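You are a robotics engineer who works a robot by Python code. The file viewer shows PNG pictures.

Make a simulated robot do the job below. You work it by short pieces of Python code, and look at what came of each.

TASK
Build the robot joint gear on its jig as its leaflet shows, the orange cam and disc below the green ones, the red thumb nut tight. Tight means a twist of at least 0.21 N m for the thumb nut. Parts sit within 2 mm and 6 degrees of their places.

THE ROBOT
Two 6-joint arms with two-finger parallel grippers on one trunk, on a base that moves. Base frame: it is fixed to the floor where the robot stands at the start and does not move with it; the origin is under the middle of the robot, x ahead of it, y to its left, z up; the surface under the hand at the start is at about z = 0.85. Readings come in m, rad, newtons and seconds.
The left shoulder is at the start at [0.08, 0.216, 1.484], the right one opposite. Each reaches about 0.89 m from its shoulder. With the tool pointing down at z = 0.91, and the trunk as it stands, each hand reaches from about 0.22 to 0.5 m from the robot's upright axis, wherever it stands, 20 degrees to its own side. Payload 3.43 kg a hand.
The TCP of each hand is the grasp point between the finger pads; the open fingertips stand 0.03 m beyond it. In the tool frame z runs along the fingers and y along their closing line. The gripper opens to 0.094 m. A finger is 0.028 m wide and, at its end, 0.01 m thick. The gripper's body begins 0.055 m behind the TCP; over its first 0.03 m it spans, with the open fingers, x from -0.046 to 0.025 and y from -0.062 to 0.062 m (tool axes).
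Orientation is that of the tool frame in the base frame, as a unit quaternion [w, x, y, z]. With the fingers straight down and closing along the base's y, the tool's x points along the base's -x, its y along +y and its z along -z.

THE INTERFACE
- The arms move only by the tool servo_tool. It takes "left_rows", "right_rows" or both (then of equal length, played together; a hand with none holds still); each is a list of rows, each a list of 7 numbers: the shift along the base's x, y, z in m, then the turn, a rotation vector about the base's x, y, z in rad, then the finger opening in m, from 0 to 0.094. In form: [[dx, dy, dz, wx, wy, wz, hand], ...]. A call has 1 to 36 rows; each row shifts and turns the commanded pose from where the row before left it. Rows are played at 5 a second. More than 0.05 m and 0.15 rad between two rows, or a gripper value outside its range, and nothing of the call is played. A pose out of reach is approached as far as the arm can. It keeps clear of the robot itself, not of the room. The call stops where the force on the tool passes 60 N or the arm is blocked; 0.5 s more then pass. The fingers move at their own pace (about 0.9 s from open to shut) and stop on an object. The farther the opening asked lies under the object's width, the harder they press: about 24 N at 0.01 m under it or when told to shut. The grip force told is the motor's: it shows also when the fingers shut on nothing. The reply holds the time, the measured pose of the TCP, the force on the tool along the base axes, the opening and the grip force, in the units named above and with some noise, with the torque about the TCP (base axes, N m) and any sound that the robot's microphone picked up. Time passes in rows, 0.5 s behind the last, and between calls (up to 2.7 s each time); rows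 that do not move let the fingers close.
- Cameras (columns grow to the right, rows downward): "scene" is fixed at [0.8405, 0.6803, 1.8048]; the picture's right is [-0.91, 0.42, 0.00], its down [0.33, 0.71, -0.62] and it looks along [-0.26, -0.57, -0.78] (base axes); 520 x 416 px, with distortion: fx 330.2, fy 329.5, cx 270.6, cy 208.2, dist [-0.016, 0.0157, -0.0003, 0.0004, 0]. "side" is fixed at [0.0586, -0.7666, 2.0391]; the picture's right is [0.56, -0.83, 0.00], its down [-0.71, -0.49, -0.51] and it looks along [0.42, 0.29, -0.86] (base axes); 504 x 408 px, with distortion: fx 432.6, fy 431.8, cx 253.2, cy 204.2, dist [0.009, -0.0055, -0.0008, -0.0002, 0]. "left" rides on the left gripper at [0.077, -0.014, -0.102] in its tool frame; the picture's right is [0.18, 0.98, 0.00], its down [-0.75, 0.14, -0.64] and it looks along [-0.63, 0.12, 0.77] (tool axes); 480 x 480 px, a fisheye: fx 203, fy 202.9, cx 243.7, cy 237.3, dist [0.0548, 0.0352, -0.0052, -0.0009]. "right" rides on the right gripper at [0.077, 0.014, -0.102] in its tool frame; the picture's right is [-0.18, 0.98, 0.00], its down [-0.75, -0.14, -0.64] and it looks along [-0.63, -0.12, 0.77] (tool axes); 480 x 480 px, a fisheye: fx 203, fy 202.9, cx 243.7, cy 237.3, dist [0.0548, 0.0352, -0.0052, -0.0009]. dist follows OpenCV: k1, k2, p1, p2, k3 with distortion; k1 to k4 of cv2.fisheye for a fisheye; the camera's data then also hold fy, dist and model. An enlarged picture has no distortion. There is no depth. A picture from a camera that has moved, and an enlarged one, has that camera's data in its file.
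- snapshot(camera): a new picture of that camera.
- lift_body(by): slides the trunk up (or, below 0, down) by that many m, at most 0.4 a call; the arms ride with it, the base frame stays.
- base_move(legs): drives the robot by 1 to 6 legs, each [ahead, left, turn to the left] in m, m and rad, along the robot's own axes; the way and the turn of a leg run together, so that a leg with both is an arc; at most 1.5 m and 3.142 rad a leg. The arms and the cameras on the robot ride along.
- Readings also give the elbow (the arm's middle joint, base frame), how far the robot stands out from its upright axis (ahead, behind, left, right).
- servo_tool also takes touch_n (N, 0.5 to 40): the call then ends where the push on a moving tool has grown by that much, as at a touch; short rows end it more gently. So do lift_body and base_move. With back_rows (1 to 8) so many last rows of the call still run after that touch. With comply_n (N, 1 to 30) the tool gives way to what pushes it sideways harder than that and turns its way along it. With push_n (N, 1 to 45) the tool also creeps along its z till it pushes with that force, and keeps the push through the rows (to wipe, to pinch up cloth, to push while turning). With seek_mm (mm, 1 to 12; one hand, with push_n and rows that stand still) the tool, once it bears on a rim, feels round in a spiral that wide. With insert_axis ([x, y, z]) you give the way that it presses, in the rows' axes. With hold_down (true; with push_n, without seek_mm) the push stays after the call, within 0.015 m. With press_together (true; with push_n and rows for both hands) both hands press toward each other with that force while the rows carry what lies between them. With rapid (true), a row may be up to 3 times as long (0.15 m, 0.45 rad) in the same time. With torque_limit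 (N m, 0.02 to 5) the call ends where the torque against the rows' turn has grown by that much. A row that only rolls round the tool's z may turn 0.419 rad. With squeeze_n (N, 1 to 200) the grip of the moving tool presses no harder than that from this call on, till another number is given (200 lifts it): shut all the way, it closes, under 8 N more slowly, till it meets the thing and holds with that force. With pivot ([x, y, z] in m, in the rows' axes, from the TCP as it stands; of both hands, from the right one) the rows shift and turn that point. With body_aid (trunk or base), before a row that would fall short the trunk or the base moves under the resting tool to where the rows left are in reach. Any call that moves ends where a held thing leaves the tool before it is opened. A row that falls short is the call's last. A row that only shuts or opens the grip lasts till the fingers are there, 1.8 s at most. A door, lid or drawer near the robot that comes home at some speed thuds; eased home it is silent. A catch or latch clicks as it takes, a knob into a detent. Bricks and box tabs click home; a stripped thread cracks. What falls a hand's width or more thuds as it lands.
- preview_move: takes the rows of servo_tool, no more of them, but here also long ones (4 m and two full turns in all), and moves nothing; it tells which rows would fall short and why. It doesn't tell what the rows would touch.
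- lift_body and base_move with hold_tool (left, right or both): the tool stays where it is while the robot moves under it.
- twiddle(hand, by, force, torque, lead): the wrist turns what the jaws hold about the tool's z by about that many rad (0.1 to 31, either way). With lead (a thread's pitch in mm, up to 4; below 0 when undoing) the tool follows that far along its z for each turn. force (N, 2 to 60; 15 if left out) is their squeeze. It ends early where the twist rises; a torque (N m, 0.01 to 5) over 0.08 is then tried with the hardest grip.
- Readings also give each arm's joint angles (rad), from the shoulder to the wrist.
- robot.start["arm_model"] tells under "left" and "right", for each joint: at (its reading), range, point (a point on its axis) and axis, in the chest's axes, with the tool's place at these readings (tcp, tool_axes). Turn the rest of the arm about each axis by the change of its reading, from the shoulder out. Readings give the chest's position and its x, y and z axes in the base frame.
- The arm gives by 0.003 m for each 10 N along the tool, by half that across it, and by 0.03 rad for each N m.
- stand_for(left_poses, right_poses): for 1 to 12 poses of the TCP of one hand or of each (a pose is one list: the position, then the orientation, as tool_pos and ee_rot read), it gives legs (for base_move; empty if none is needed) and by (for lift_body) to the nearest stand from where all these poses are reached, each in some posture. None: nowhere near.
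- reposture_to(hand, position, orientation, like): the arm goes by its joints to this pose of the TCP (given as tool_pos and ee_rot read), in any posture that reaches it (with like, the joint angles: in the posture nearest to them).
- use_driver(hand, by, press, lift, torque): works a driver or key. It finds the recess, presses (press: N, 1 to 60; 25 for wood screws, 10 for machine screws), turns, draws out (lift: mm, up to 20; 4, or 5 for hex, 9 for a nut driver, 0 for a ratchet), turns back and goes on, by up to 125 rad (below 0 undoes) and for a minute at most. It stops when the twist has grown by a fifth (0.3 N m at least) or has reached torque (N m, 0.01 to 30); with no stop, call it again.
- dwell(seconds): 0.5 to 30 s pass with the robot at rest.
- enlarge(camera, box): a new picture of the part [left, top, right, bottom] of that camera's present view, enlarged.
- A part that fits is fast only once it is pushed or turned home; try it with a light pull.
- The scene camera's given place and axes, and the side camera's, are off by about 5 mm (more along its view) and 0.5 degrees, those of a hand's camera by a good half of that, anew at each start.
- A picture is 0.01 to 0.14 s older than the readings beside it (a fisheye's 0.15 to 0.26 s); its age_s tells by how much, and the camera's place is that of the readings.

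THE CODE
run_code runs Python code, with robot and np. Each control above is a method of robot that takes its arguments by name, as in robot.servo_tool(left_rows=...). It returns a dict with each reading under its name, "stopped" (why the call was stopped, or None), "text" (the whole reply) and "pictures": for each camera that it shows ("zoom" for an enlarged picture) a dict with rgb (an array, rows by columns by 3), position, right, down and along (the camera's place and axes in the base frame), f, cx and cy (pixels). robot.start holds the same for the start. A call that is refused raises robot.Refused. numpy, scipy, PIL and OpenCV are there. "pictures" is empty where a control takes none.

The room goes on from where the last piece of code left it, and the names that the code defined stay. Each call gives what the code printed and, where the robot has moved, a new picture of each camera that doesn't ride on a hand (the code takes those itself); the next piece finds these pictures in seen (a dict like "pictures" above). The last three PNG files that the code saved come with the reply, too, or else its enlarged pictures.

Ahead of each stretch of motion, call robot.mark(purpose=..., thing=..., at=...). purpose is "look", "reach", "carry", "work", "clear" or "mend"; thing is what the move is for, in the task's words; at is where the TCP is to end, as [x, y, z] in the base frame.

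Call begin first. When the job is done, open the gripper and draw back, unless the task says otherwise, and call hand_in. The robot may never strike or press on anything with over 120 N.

Request:
begin()

```text
The code runs in /workdir/runs/start0.
clock: 0.0
left_tool_pos: [0.5227, -0.0937, 1.0943]
left_ee_rot: [0.0, 0.0, 1.0, 0.0]
left_contact_force: [0.6, -0.3, -0.7]
left_ft_torque: [-0.01, 0.0, -0.02]
left_finger_gap: 0.094
left_finger_force: 0.1
left_joint angles: [-0.609, 0.6, 0.0, 1.389, 0.0, -1.99, 0.609]
left_elbow: [0.2738, 0.0799, 1.2056]
right_tool_pos: [0.3879, -0.5255, 0.9992]
right_ee_rot: [0.001, 0.0, 1.0, 0.001]
right_contact_force: [0.7, 0.0, -1.2]
right_ft_torque: [-0.04, -0.01, 0.03]
right_finger_gap: 0.0939
right_finger_force: 0.0
right_joint angles: [0.789, 0.244, 0.0, 1.644, 0.0, -1.888, -0.789]
right_elbow: [0.1677, -0.3019, 1.1391]
trunk travel left (down, up): [-0.815, 0.025]
robot x, y, heading: [-0.0015, 0.007, 0.0]
stands out: [0.577, 0.333, 0.313, 0.588]
chest position: [0.0009, -0.0009, 1.4835]
chest axes: [[1.0, 0.0, -0.0002], [0.0, 1.0, 0.0001], [0.0002, -0.0001, 1.0]]
at 0 s; pictures: scene, side
```

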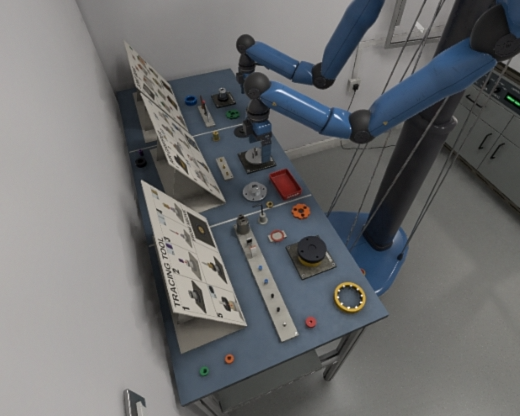

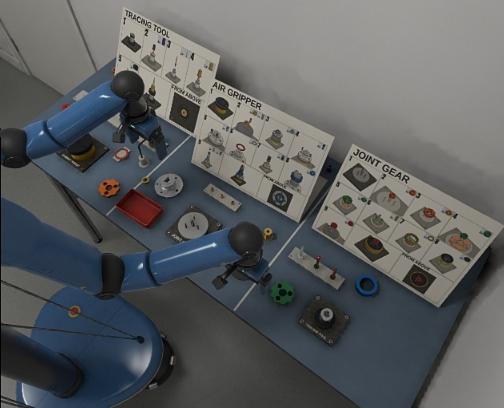

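```python
from PIL import Image
import json
def save(p,name):
    Image.fromarray(p['rgb']).save(name)
r=robot.enlarge(camera='side',box=[310,135,504,315])
print(r['text']); 
p=r['pictures']['zoom']; print({k:v for k,v in p.items() if k!='rgb'}, p['rgb'].shape)
save(p,'a.png')
r=robot.enlarge(camera='side',box=[250,220,400,350]);save(r['pictures']['zoom'],'b.png')
print(robot.start.keys()); print(robot.start['arm_model'])
```

```text
2.26 times; it has an f, cx and cy of its own
{'position': array([ 0.0586, -0.7666,  2.0391]), 'right': array([ 0.5642, -0.8257,  0.    ]), 'down': array([-0.7101, -0.4852, -0.5102]), 'along': array([ 0.4212,  0.2878, -0.8601]), 'f': 979.8, 'cx': -67.7, 'cy': 156.8, 'age_s': 0.016} (408, 504, 3)
dict_keys(['stopped', 'text', 'clock', 'left_tool_pos', 'left_ee_rot', 'left_contact_force', 'left_ft_torque', 'left_finger_gap', 'left_finger_force', 'left_joint angles', 'left_elbow', 'right_tool_pos', 'right_ee_rot', 'right_contact_force', 'right_ft_torque', 'right_finger_gap', 'right_finger_force', 'right_joint angles', 'right_elbow', 'trunk travel left (down, up)', 'robot x, y, heading', 'stands out', 'chest position', 'chest axes', 'pictures', 'arm_model'])
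{'left': {'at': [-0.60895, 0.60022, 0.0, 1.38876, 0.0, -1.98898, 0.60895], 'range': [[-1.8675, 1.8675], [-1.15192, 2.16421], [0.0, 0.0], [0.03491, 2.56563], [-2.86234, 2.86234], [-2.00713, 2.00713], [-3.00197, 3.00197]], 'point': [[0.0797, 0.2158, 0.1021], [0.0797, 0.2158, 0.0002], [0.1301, 0.1807, -0.0895], [0.2727, 0.0812, -0.2779], [0.3612, 0.0195, -0.2705], [0.523, -0.0934, -0.1827], [0.523, -0.0934, -0.2527]], 'axis': [[-0.0002, 0.0001, 1.0], [-0.572, -0.8202, 0.0], [0.0, 0.0, 0.0], [-0.572, -0.8202, 0.0], [-0.7495, 0.5227, -0.4063], [-0.572, -0.8202, 0.0], [-0.0002, 0.0001, 1.0]], 'slides': [False, False, False, False, False, False, False], 'tcp': [0.5231, -0.0934, -0.3877], 'tool_axes': [[-1.0, 0.0, -0.0002], [0.0, 1.0, -0.0001], [0.0002, -0.0001, -1.0]]}, 'right': {'at': [0.78889, 0.24435, 0.0, 1.64323, 0.0, -1.88775, -0.78889], 'range': [[-1.8675, 1.8675], [-1.15192, 2.16421], [0.0, 0.0], [0.03491, 2.56563], [-2.86234, 2.86234], [-2.00713, 2.00713], [-3.00197, 3.00197]], 'point': [[0.0797, -0.2154, 0.1021], [0.0797, -0.2154, 0.0003], [0.0982, -0.2341, -0.1052], [0.1668, -0.3032, -0.3424], [0.243, -0.3799, -0.3459], [0.3876, -0.5254, -0.2786], [0.3876, -0.5255, -0.3486]], 'axis': [[0.0002, -0.0001, -1.0], [-0.7095, -0.7047, -0.0001], [0.0, 0.0, 0.0], [-0.7095, -0.7047, -0.0001], [0.6695, -0.6742, 0.3118], [-0.7095, -0.7047, 0.0], [0.0001, -0.0001, -1.0]], 'slides': [False, False, False, False, False, False, False], 'tcp': [0.3876, -0.5255, -0.4836], 'tool_axes': [[-1.0, 0.0, -0.0001], [0.0, 1.0, -0.0001], [0.0001, -0.0001, -1.0]]}}
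at 0 s; pictures: a.png, b.png
```

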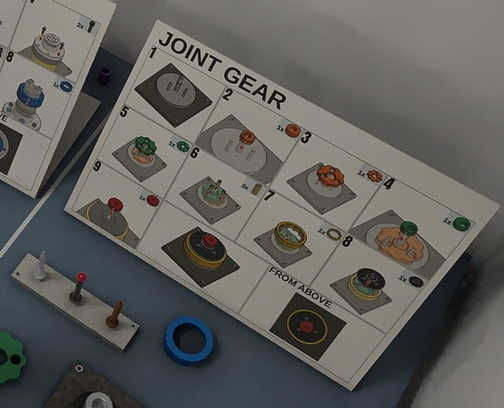

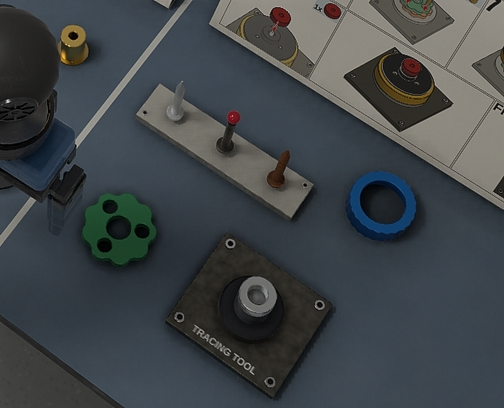

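```python
def zoom(cam,box,name=None,scale=2):
    r=robot.enlarge(camera=cam,box=box);p=r['pictures']['zoom']
    if name:
        im=Image.fromarray(p['rgb']); im=im.resize((int(im.width*scale),int(im.height*scale)),Image.LANCZOS); im.save(name)
    return p
zoom('side',[335,155,415,220],'a.png')
zoom('side',[400,190,485,260],'b.png')
zoom('side',[315,185,400,255],'c.png')
```

```text
at 0 s; pictures: a.png, b.png, c.png
```

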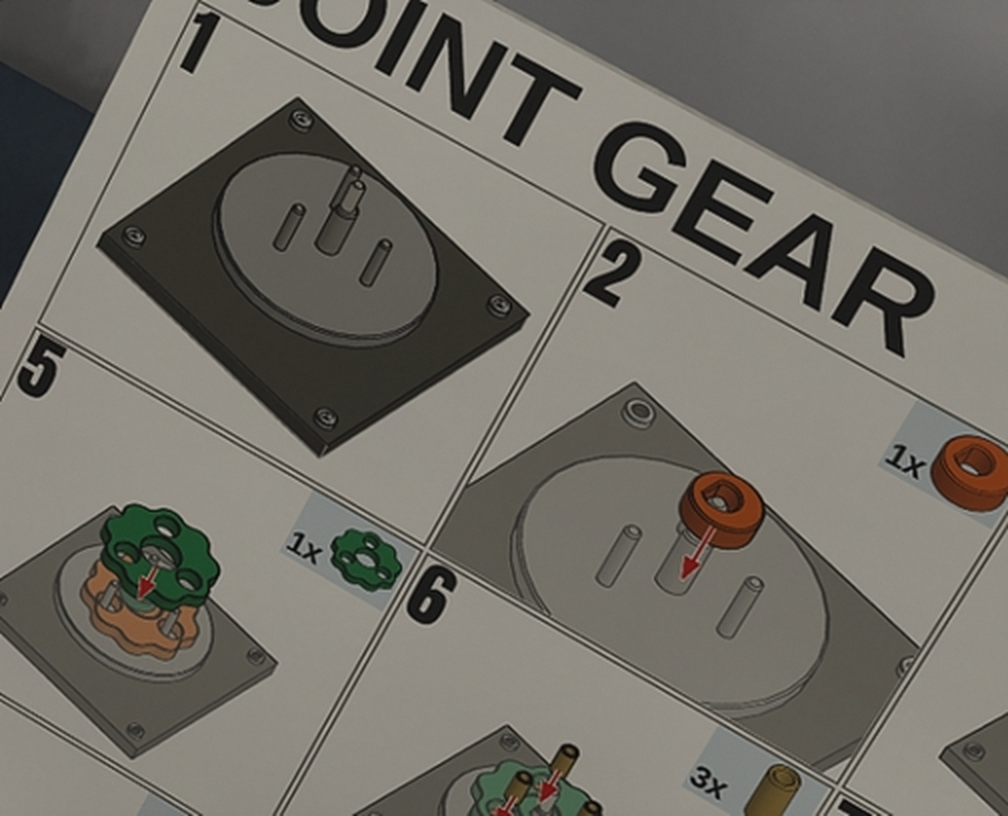

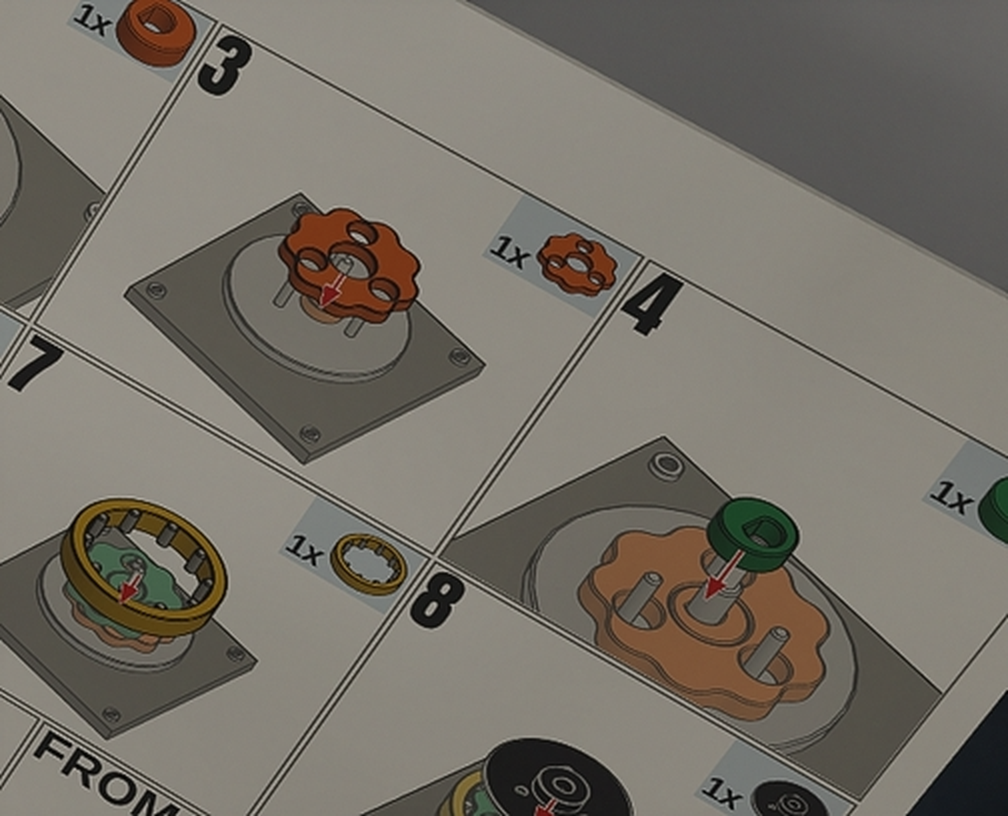

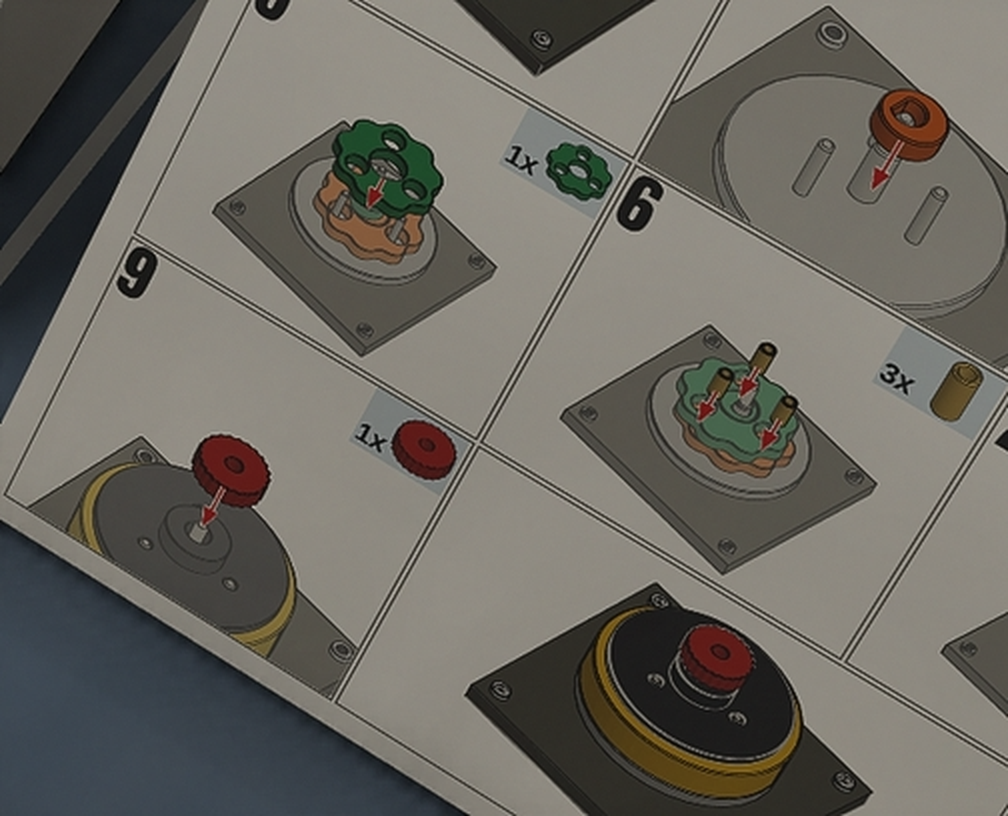

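```python
zoom('side',[385,225,470,300],'a.png')
zoom('side',[155,185,245,260],'b.png')
zoom('side',[50,90,200,230],'c.png')
```

```text
at 0 s; pictures: a.png, b.png, c.png
```

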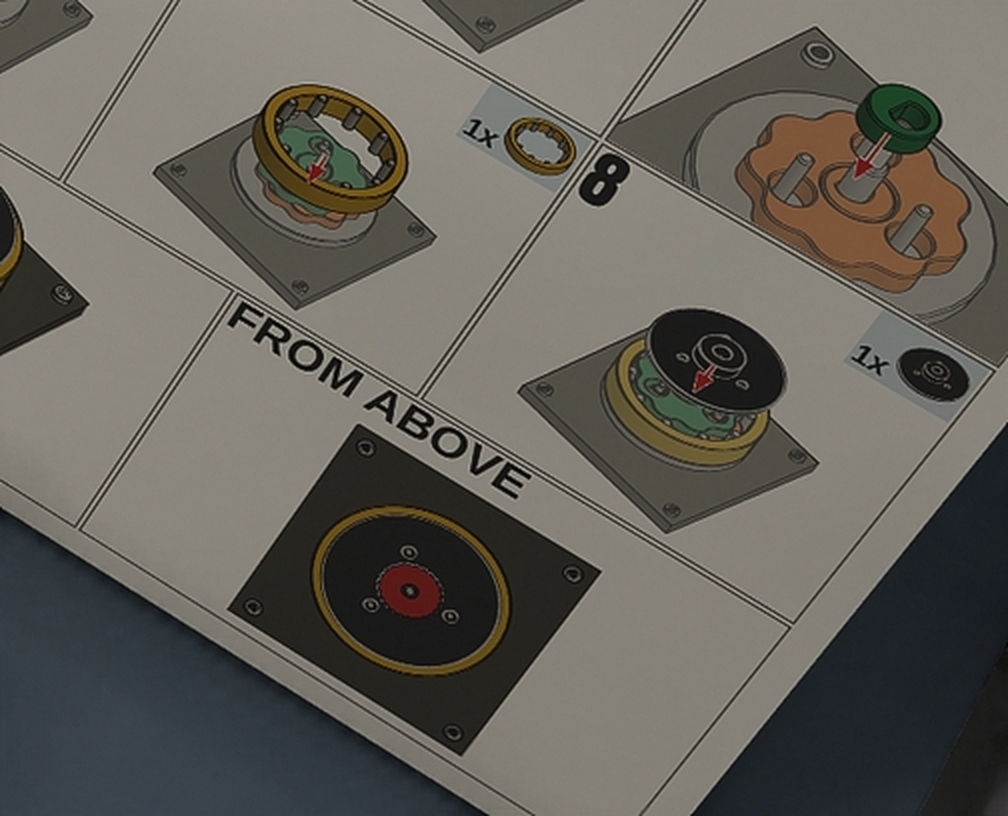

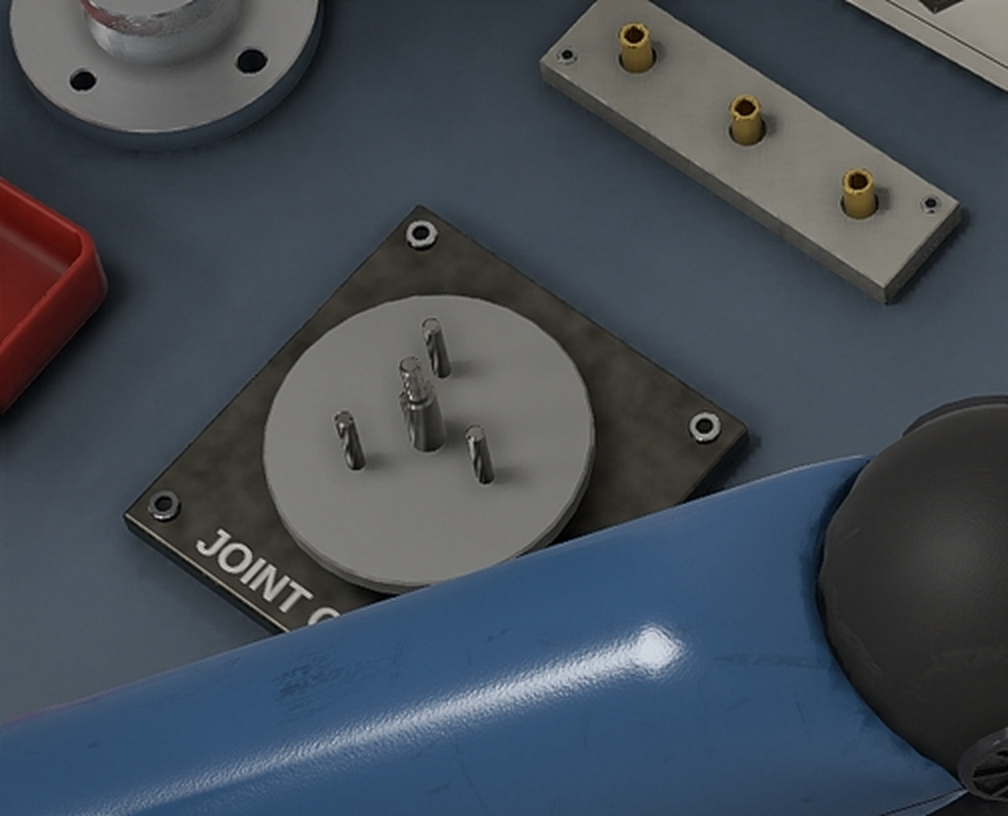

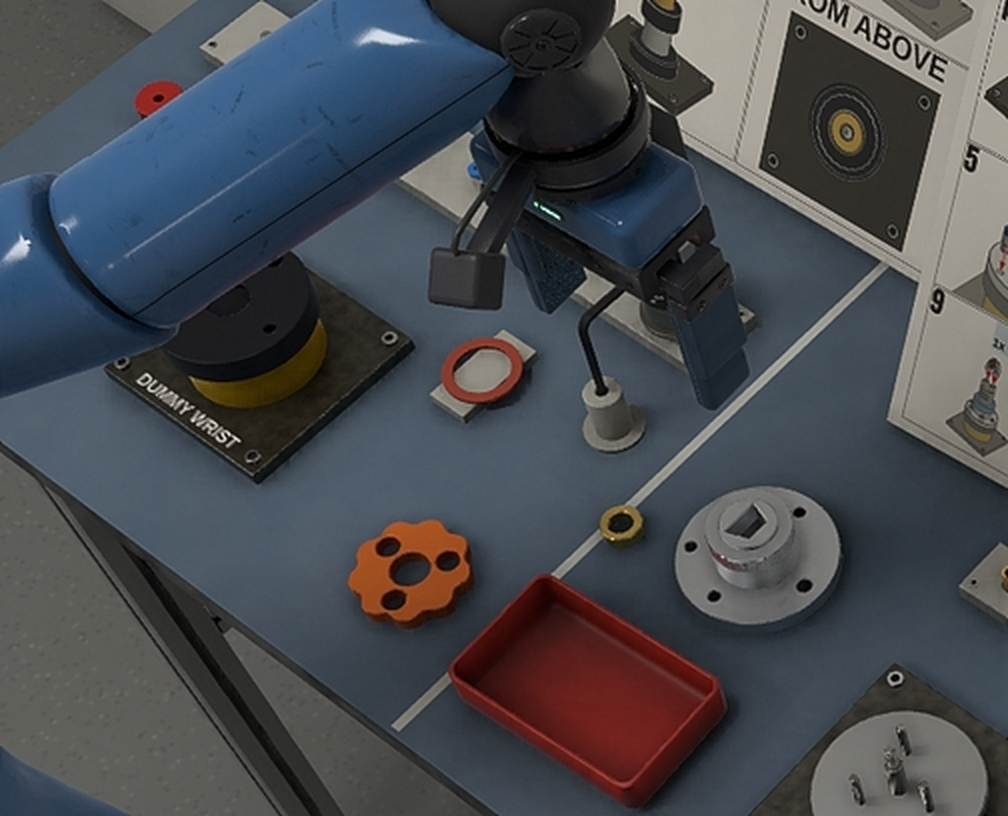

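```python
zoom('scene',[175,270,335,400],'a.png')
zoom('scene',[240,190,390,320],'b.png')
zoom('scene',[170,70,330,210],'c.png')
```

```text
at 0 s; pictures: a.png, b.png, c.png
```

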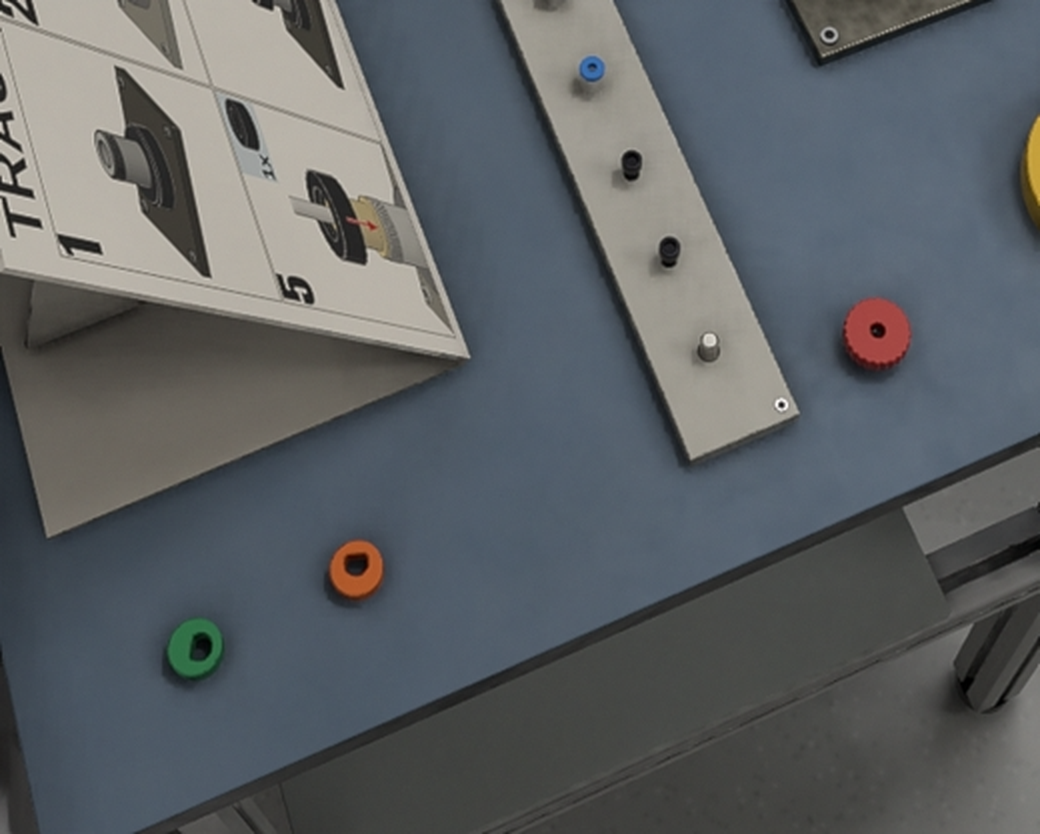

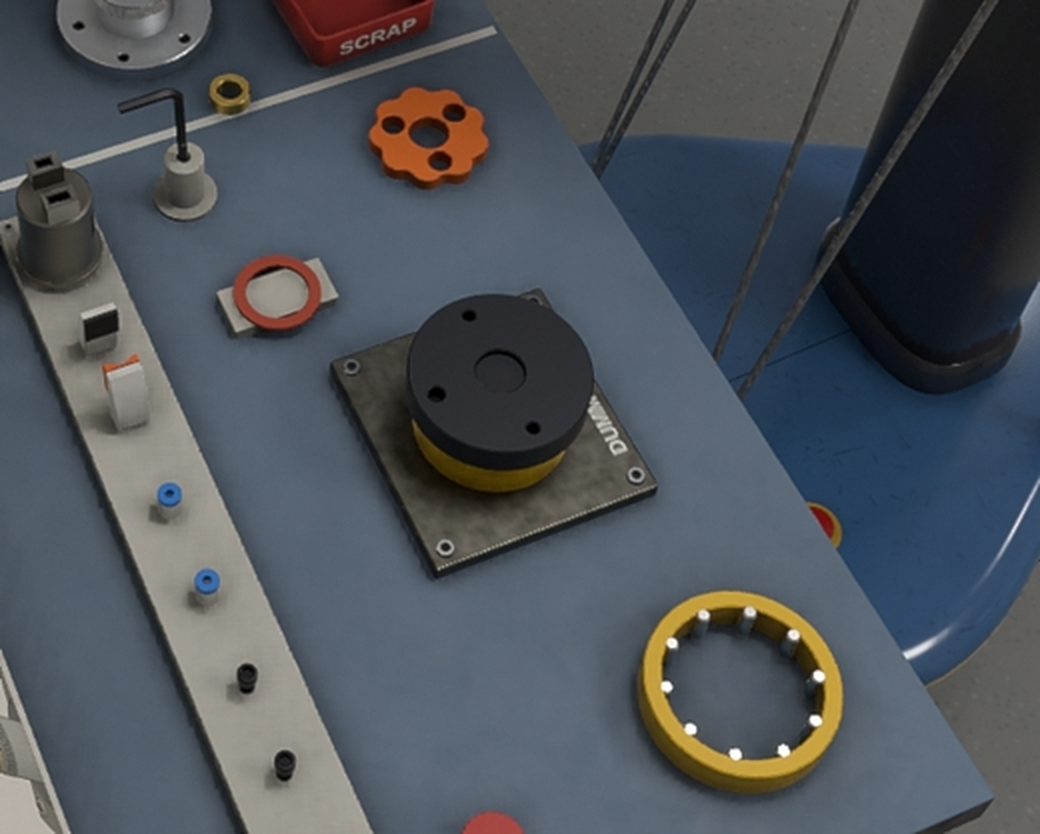

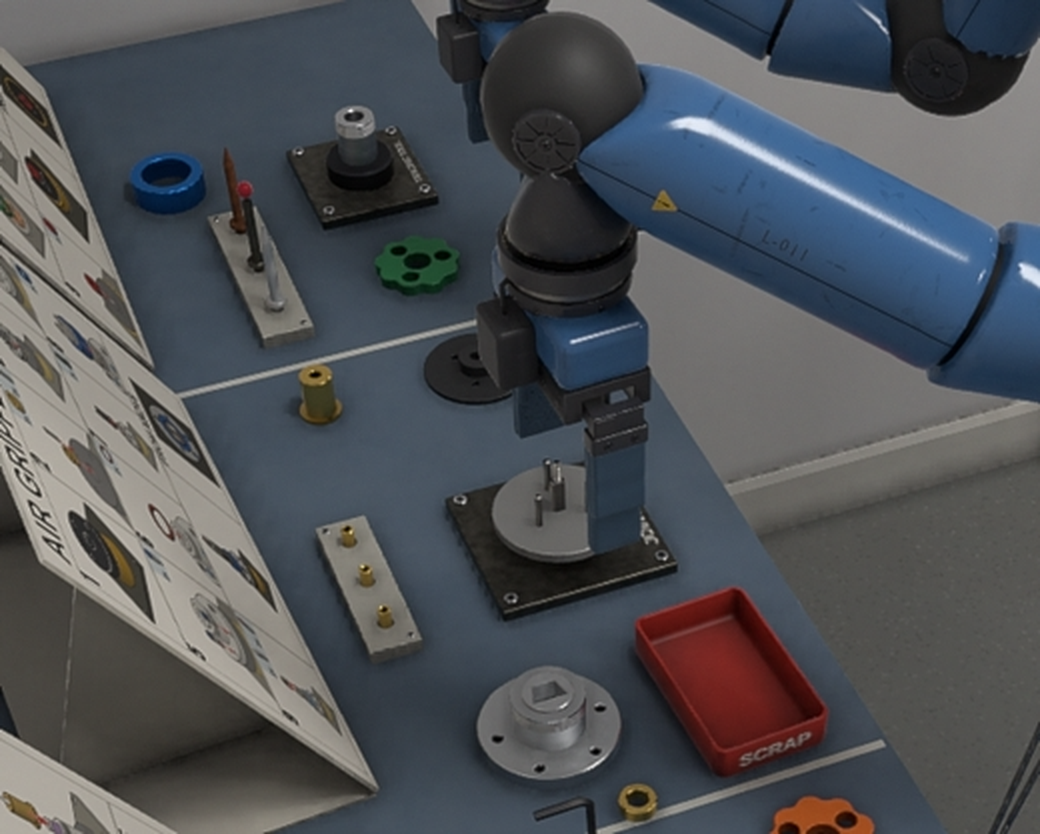

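```python
import cv2
from scipy.spatial.transform import Rotation as Rot
def ray(p,u,v):
    if 'dist' in p and p.get('dist') is not None:
        K=np.array([[p['f'],0,p['cx']],[0,p.get('fy',p['f']),p['cy']],[0,0,1]])
        pts=np.array([[[u,v]]],float)
        if 'fish' in str(p.get('model','')):
            x,y=cv2.fisheye.undistortPoints(pts,K,np.array(p['dist']))[0,0]
        else:
            x,y=cv2.undistortPoints(pts,K,np.array(p['dist']))[0,0]
    else:
        x=(u-p['cx'])/p['f'];y=(v-p['cy'])/p['f']
    d=np.array(p['along'])+x*np.array(p['right'])+y*np.array(p['down'])
    return np.array(p['position']),d/np.linalg.norm(d)
def onz(p,u,v,z):
    o,d=ray(p,u,v);return o+d*(z-o[2])/d[2]
def proj(p,P):
    P=np.atleast_2d(P)-np.array(p['position'])
    X=np.stack([P@np.array(p['right']),P@np.array(p['down']),P@np.array(p['along'])],-1)
    if 'dist' in p and p.get('dist') is not None:
        K=np.array([[p['f'],0,p['cx']],[0,p.get('fy',p['f']),p['cy']],[0,0,1]])
        if 'fish' in str(p.get('model','')):
            return cv2.fisheye.projectPoints(X.reshape(-1,1,3),np.zeros(3),np.zeros(3),K,np.array(p['dist']))[0].reshape(-1,2)
        return cv2.projectPoints(X.reshape(-1,1,3),np.zeros(3),np.zeros(3),K,np.array(p['dist']))[0].reshape(-1,2)
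    return np.stack([p['cx']+p['f']*X[:,0]/X[:,2],p['cy']+p['f']*X[:,1]/X[:,2]],-1)
def tri(obs):
    A=np.zeros((3,3));b=np.zeros(3);rs=[]
    for p,u,v in obs:
        o,d=ray(p,u,v);M=np.eye(3)-np.outer(d,d);A+=M;b+=M@o;rs.append((o,M))
    P=np.linalg.solve(A,b)
    return P,[float(np.linalg.norm(M@(P-o))) for o,M in rs]
np.set_printoptions(precision=4,suppress=True,linewidth=160)
S=robot.start['pictures']['scene'];D=robot.start['pictures']['side']
print({k:v for k,v in S.items() if k!='rgb'})
for n,uv in dict(ocam=(229.5,358),gcam=(204,371),nut=(311,321),ring=(350,296),odisc=(301,211),gdisc=(233,114),cover=(241,132)).items():
    print(n,onz(S,*uv,0.86))
for n,uv in dict(odisc=(109,188),gdisc=(283,293),jig=(193,225),s1=(212,188),s3=(232,201),nut=(65,106)).items():
    print(n,onz(D,*uv,0.86))
L=robot.snapshot(camera='left')['pictures']['left'];R_=robot.snapshot(camera='right')['pictures']['right']
print({k:v for k,v in L.items() if k!='rgb'})
Image.fromarray(L['rgb']).resize((960,960),Image.LANCZOS).save('a.png')
Image.fromarray(R_['rgb']).resize((960,960),Image.LANCZOS).save('b.png')
```

```text
{'position': array([0.8405, 0.6803, 1.8048]), 'right': array([-0.9078,  0.4193,  0.    ]), 'down': array([ 0.3278,  0.7096, -0.6238]), 'along': array([-0.2616, -0.5663, -0.7816]), 'f': 330.2, 'cx': 270.6, 'cy': 208.2, 'fy': 329.5, 'dist': array([-0.016 ,  0.0157, -0.0003,  0.0004,  0.    ]), 'model': 'radial', 'age_s': 0.02}
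ocam [0.8417 0.4189 0.86  ]
gcam [0.914  0.4212 0.86  ]
nut [0.5934 0.4227 0.86  ]
ring [0.4492 0.4054 0.86  ]
odisc [0.4294 0.054  0.86  ]
gdisc [ 0.4459 -0.6001  0.86  ]
cover [ 0.4609 -0.4586  0.86  ]
odisc [0.423  0.0477 0.86  ]
gdisc [ 0.4423 -0.6064  0.86  ]
jig [ 0.4698 -0.2611  0.86  ]
s1 [ 0.6112 -0.2273  0.86  ]
s3 [ 0.6077 -0.3097  0.86  ]
nut [0.5929 0.431  0.86  ]
{'position': array([ 0.4461, -0.109 ,  1.1983]), 'right': array([-0.1833,  0.9831, -0.0001]), 'down': array([0.7536, 0.1406, 0.6422]), 'along': array([ 0.6313,  0.1176, -0.7666]), 'f': 203.0, 'cx': 243.7, 'cy': 237.3, 'fy': 202.9, 'dist': array([ 0.0548,  0.0352, -0.0052, -0.0009]), 'model': 'fisheye', 'age_s': 0.233}
at 0 s; pictures: a.png, b.png
```

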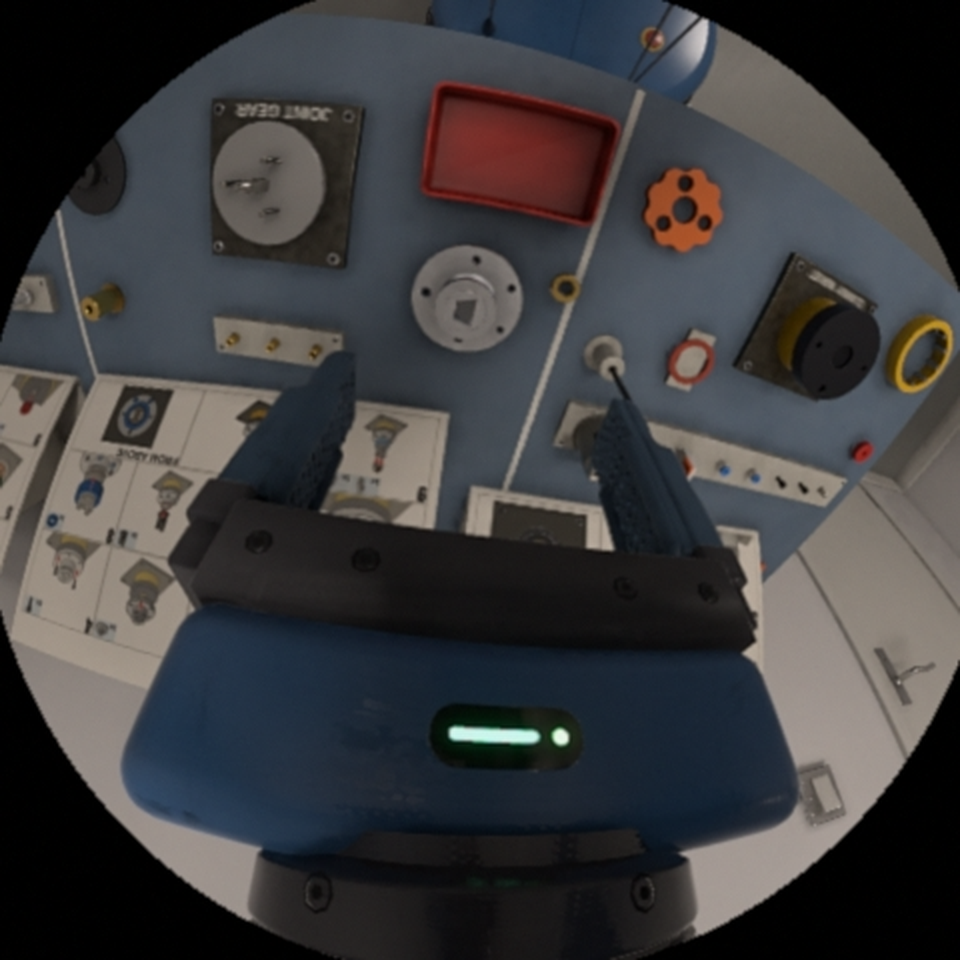

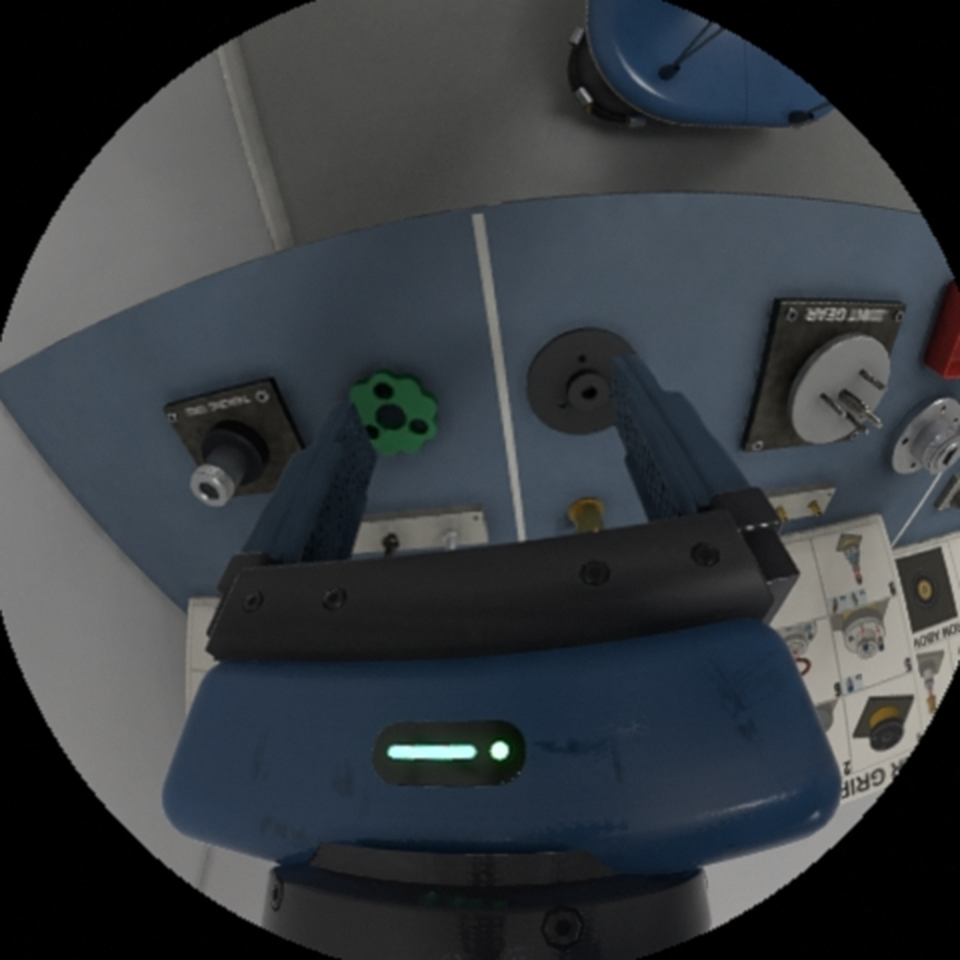

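```python
jL=zoom('left',[95,52,175,132],'a.png')
jR=zoom('right',[380,155,460,235],'b.png')
jD=zoom('side',[173,207,213,240],'c.png')
for p in (jL,jR,jD):print({k:v for k,v in p.items() if k!='rgb'},p['rgb'].shape)
```

```text
{'position': array([ 0.4461, -0.109 ,  1.1983]), 'right': array([-0.1833,  0.9831, -0.0001]), 'down': array([0.7536, 0.1406, 0.6422]), 'along': array([ 0.6313,  0.1176, -0.7666]), 'f': 576.8, 'cx': 675.2, 'cy': 813.6, 'age_s': 0.233} (480, 480, 3)
{'position': array([ 0.3114, -0.5107,  1.1003]), 'right': array([0.184 , 0.9829, 0.0002]), 'down': array([ 0.7543, -0.1414,  0.6411]), 'along': array([ 0.6302, -0.1178, -0.7674]), 'f': 572.4, 'cx': -437.5, 'cy': 418.1, 'age_s': 0.204} (480, 480, 3)
{'position': array([ 0.0586, -0.7666,  2.0391]), 'right': array([ 0.5642, -0.8257,  0.    ]), 'down': array([-0.7101, -0.4852, -0.5102]), 'along': array([ 0.4212,  0.2878, -0.8601]), 'f': 5341.5, 'cx': 995.1, 'cy': -34.6, 'age_s': 0.016} (408, 504, 3)
at 0 s; pictures: a.png, b.png, c.png
```

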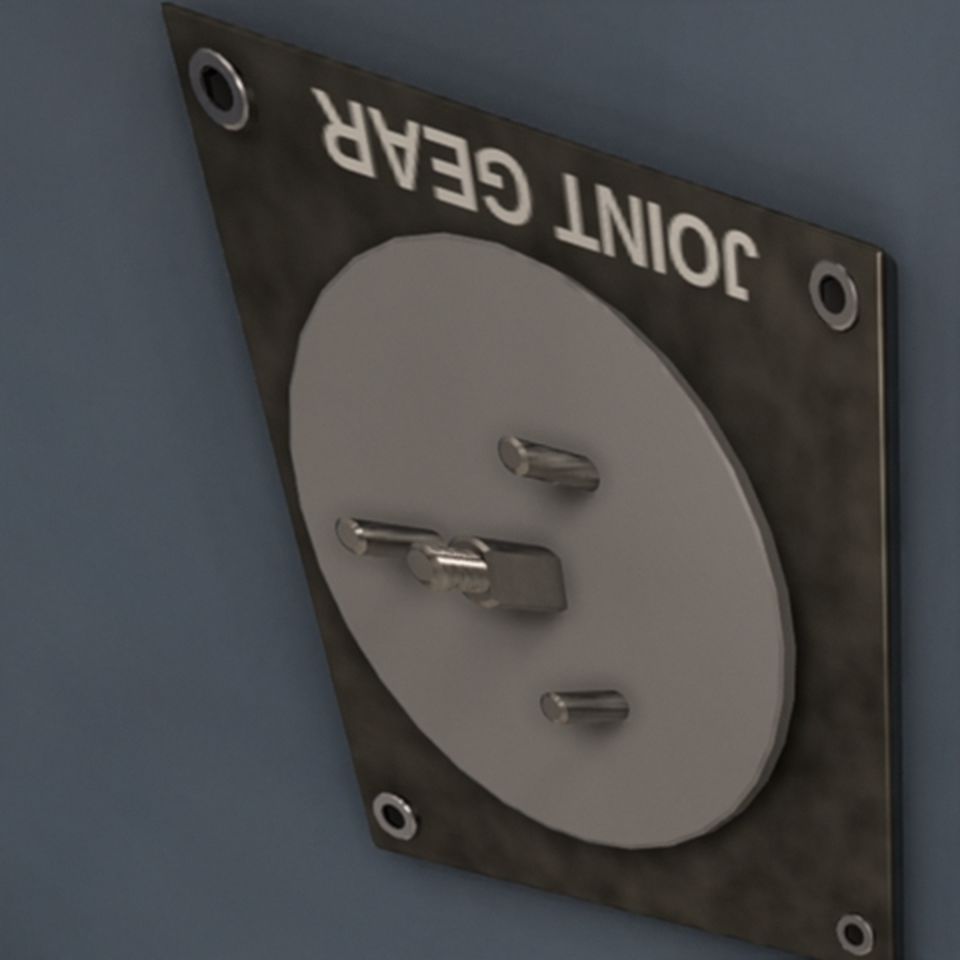

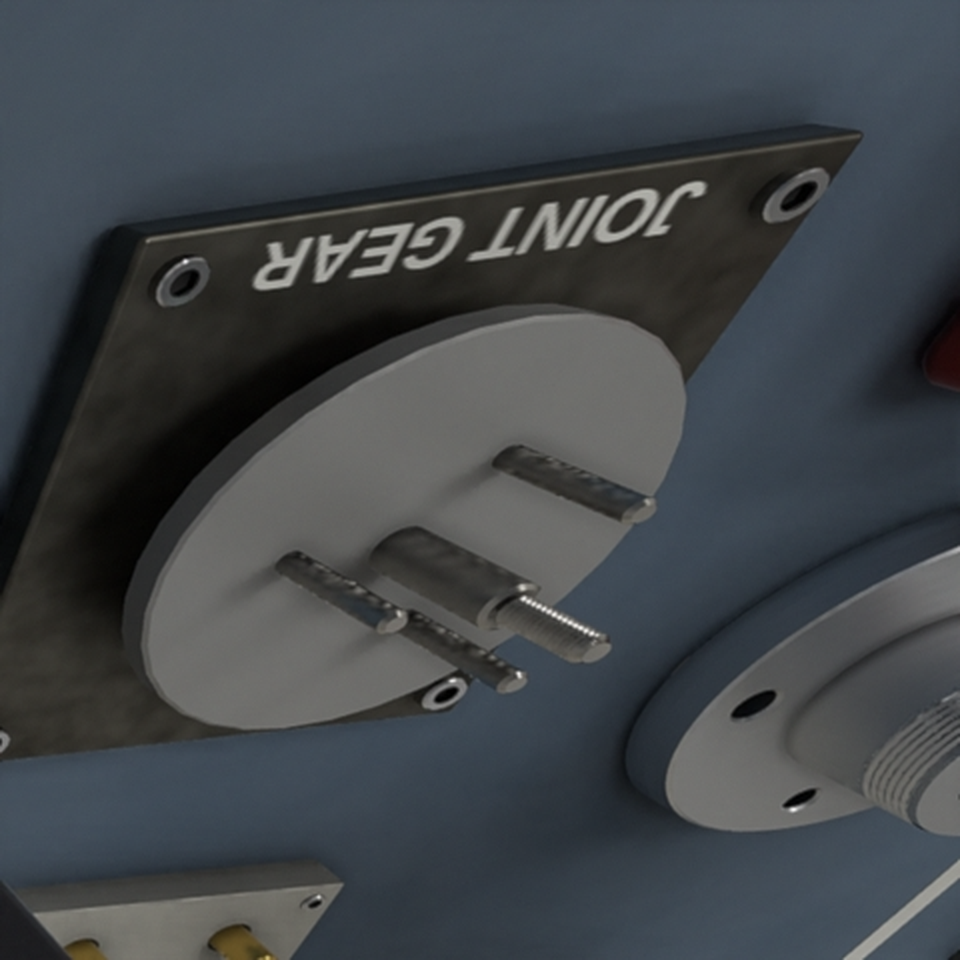

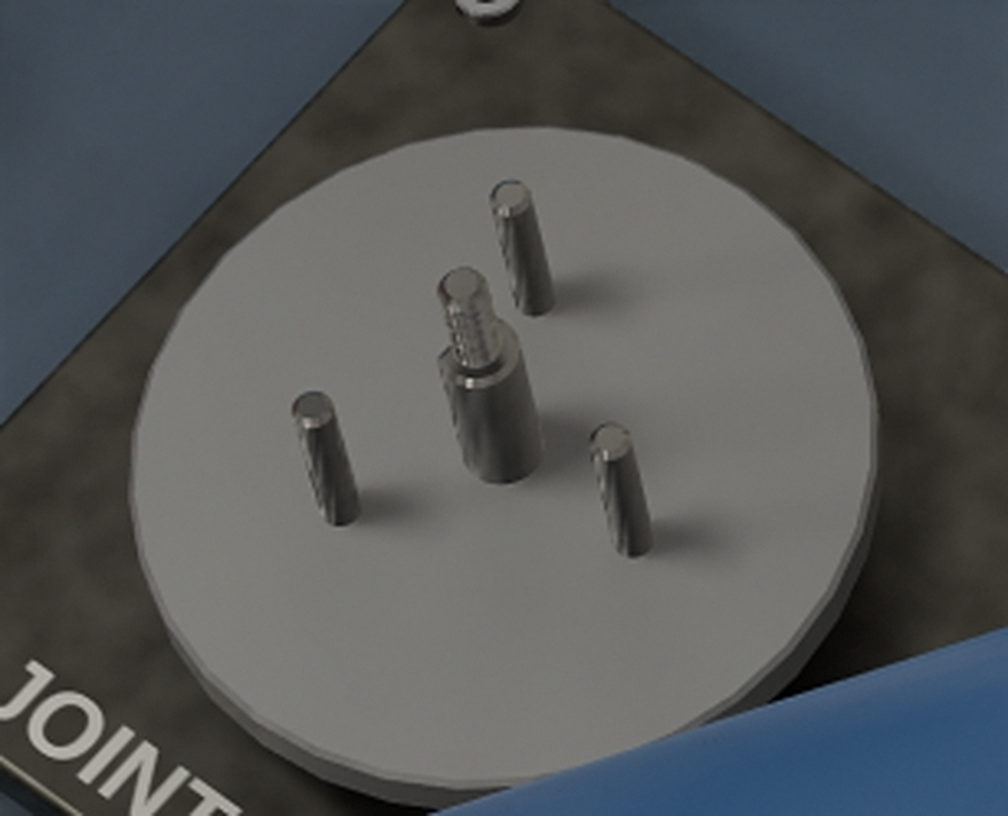

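```python
def h(U,V,s=2): return ((U+0.5)/s-0.5,(V+0.5)/s-0.5)
F=dict(tip=[(421,566),(596,652),(462,285)],pA=[(512,457),(643,512),(311,406)],pB=[(348,536),(393,623),(610,438)],pC=[(553,708),(512,684),(510,194)],
 s1=[(219,88),(184,281)],s2=[(834,295),(798,195)],s4=[(854,933),(445,693)])
for n,l in F.items():
    print(n,*tri([(p,*h(*uv)) for p,uv in zip((jL,jR,jD),l)]), *tri([(p,*h(*uv)) for p,uv in zip((jL,jR),l)]))
cS=zoom('scene',[194,346,240,383],'a.png')
rS=zoom('scene',[325,276,375,316],'b.png')
nS=zoom('scene',[296,310,326,334],'c.png')
```

```text
tip [ 0.463  -0.2715  0.9229] [0.0006949667027341705, 0.0009780792073608637, 0.001517520973103934] [ 0.4635 -0.2723  0.9226] [2.04987235284038e-06, 2.0498723528230294e-06]
pA [ 0.4455 -0.2601  0.9072] [0.0008679319096052548, 0.0010023536743259637, 0.0016938707399372988] [ 0.446  -0.261   0.9069] [6.342031502323693e-05, 6.342031502333369e-05]
pB [ 0.4621 -0.2925  0.9074] [0.0007017010581543915, 0.0010731800173997199, 0.0015731252480829898] [ 0.4625 -0.2934  0.907 ] [2.6176245409286278e-05, 2.6176245409351225e-05]
pC [ 0.4816 -0.2619  0.9072] [0.0006269810987652476, 0.0012740825706707751, 0.001703877837109061] [ 0.4821 -0.2629  0.9067] [0.00012754972587449576, 0.00012754972587452476]
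s1 [ 0.4063 -0.3222  0.8639] [0.0002943853008243997, 0.00029438530082431303] [ 0.4063 -0.3222  0.8639] [0.0002943853008243997, 0.00029438530082431303]
s2 [ 0.4114 -0.2168  0.8634] [0.00017173083588248214, 0.00017173083588250661] [ 0.4114 -0.2168  0.8634] [0.00017173083588248214, 0.00017173083588250661]
s4 [ 0.5204 -0.2223  0.8636] [0.0001660748288923244, 0.00016607482889212166] [ 0.5204 -0.2223  0.8636] [0.0001660748288923244, 0.00016607482889212166]
at 0 s; pictures: a.png, b.png, c.png
```

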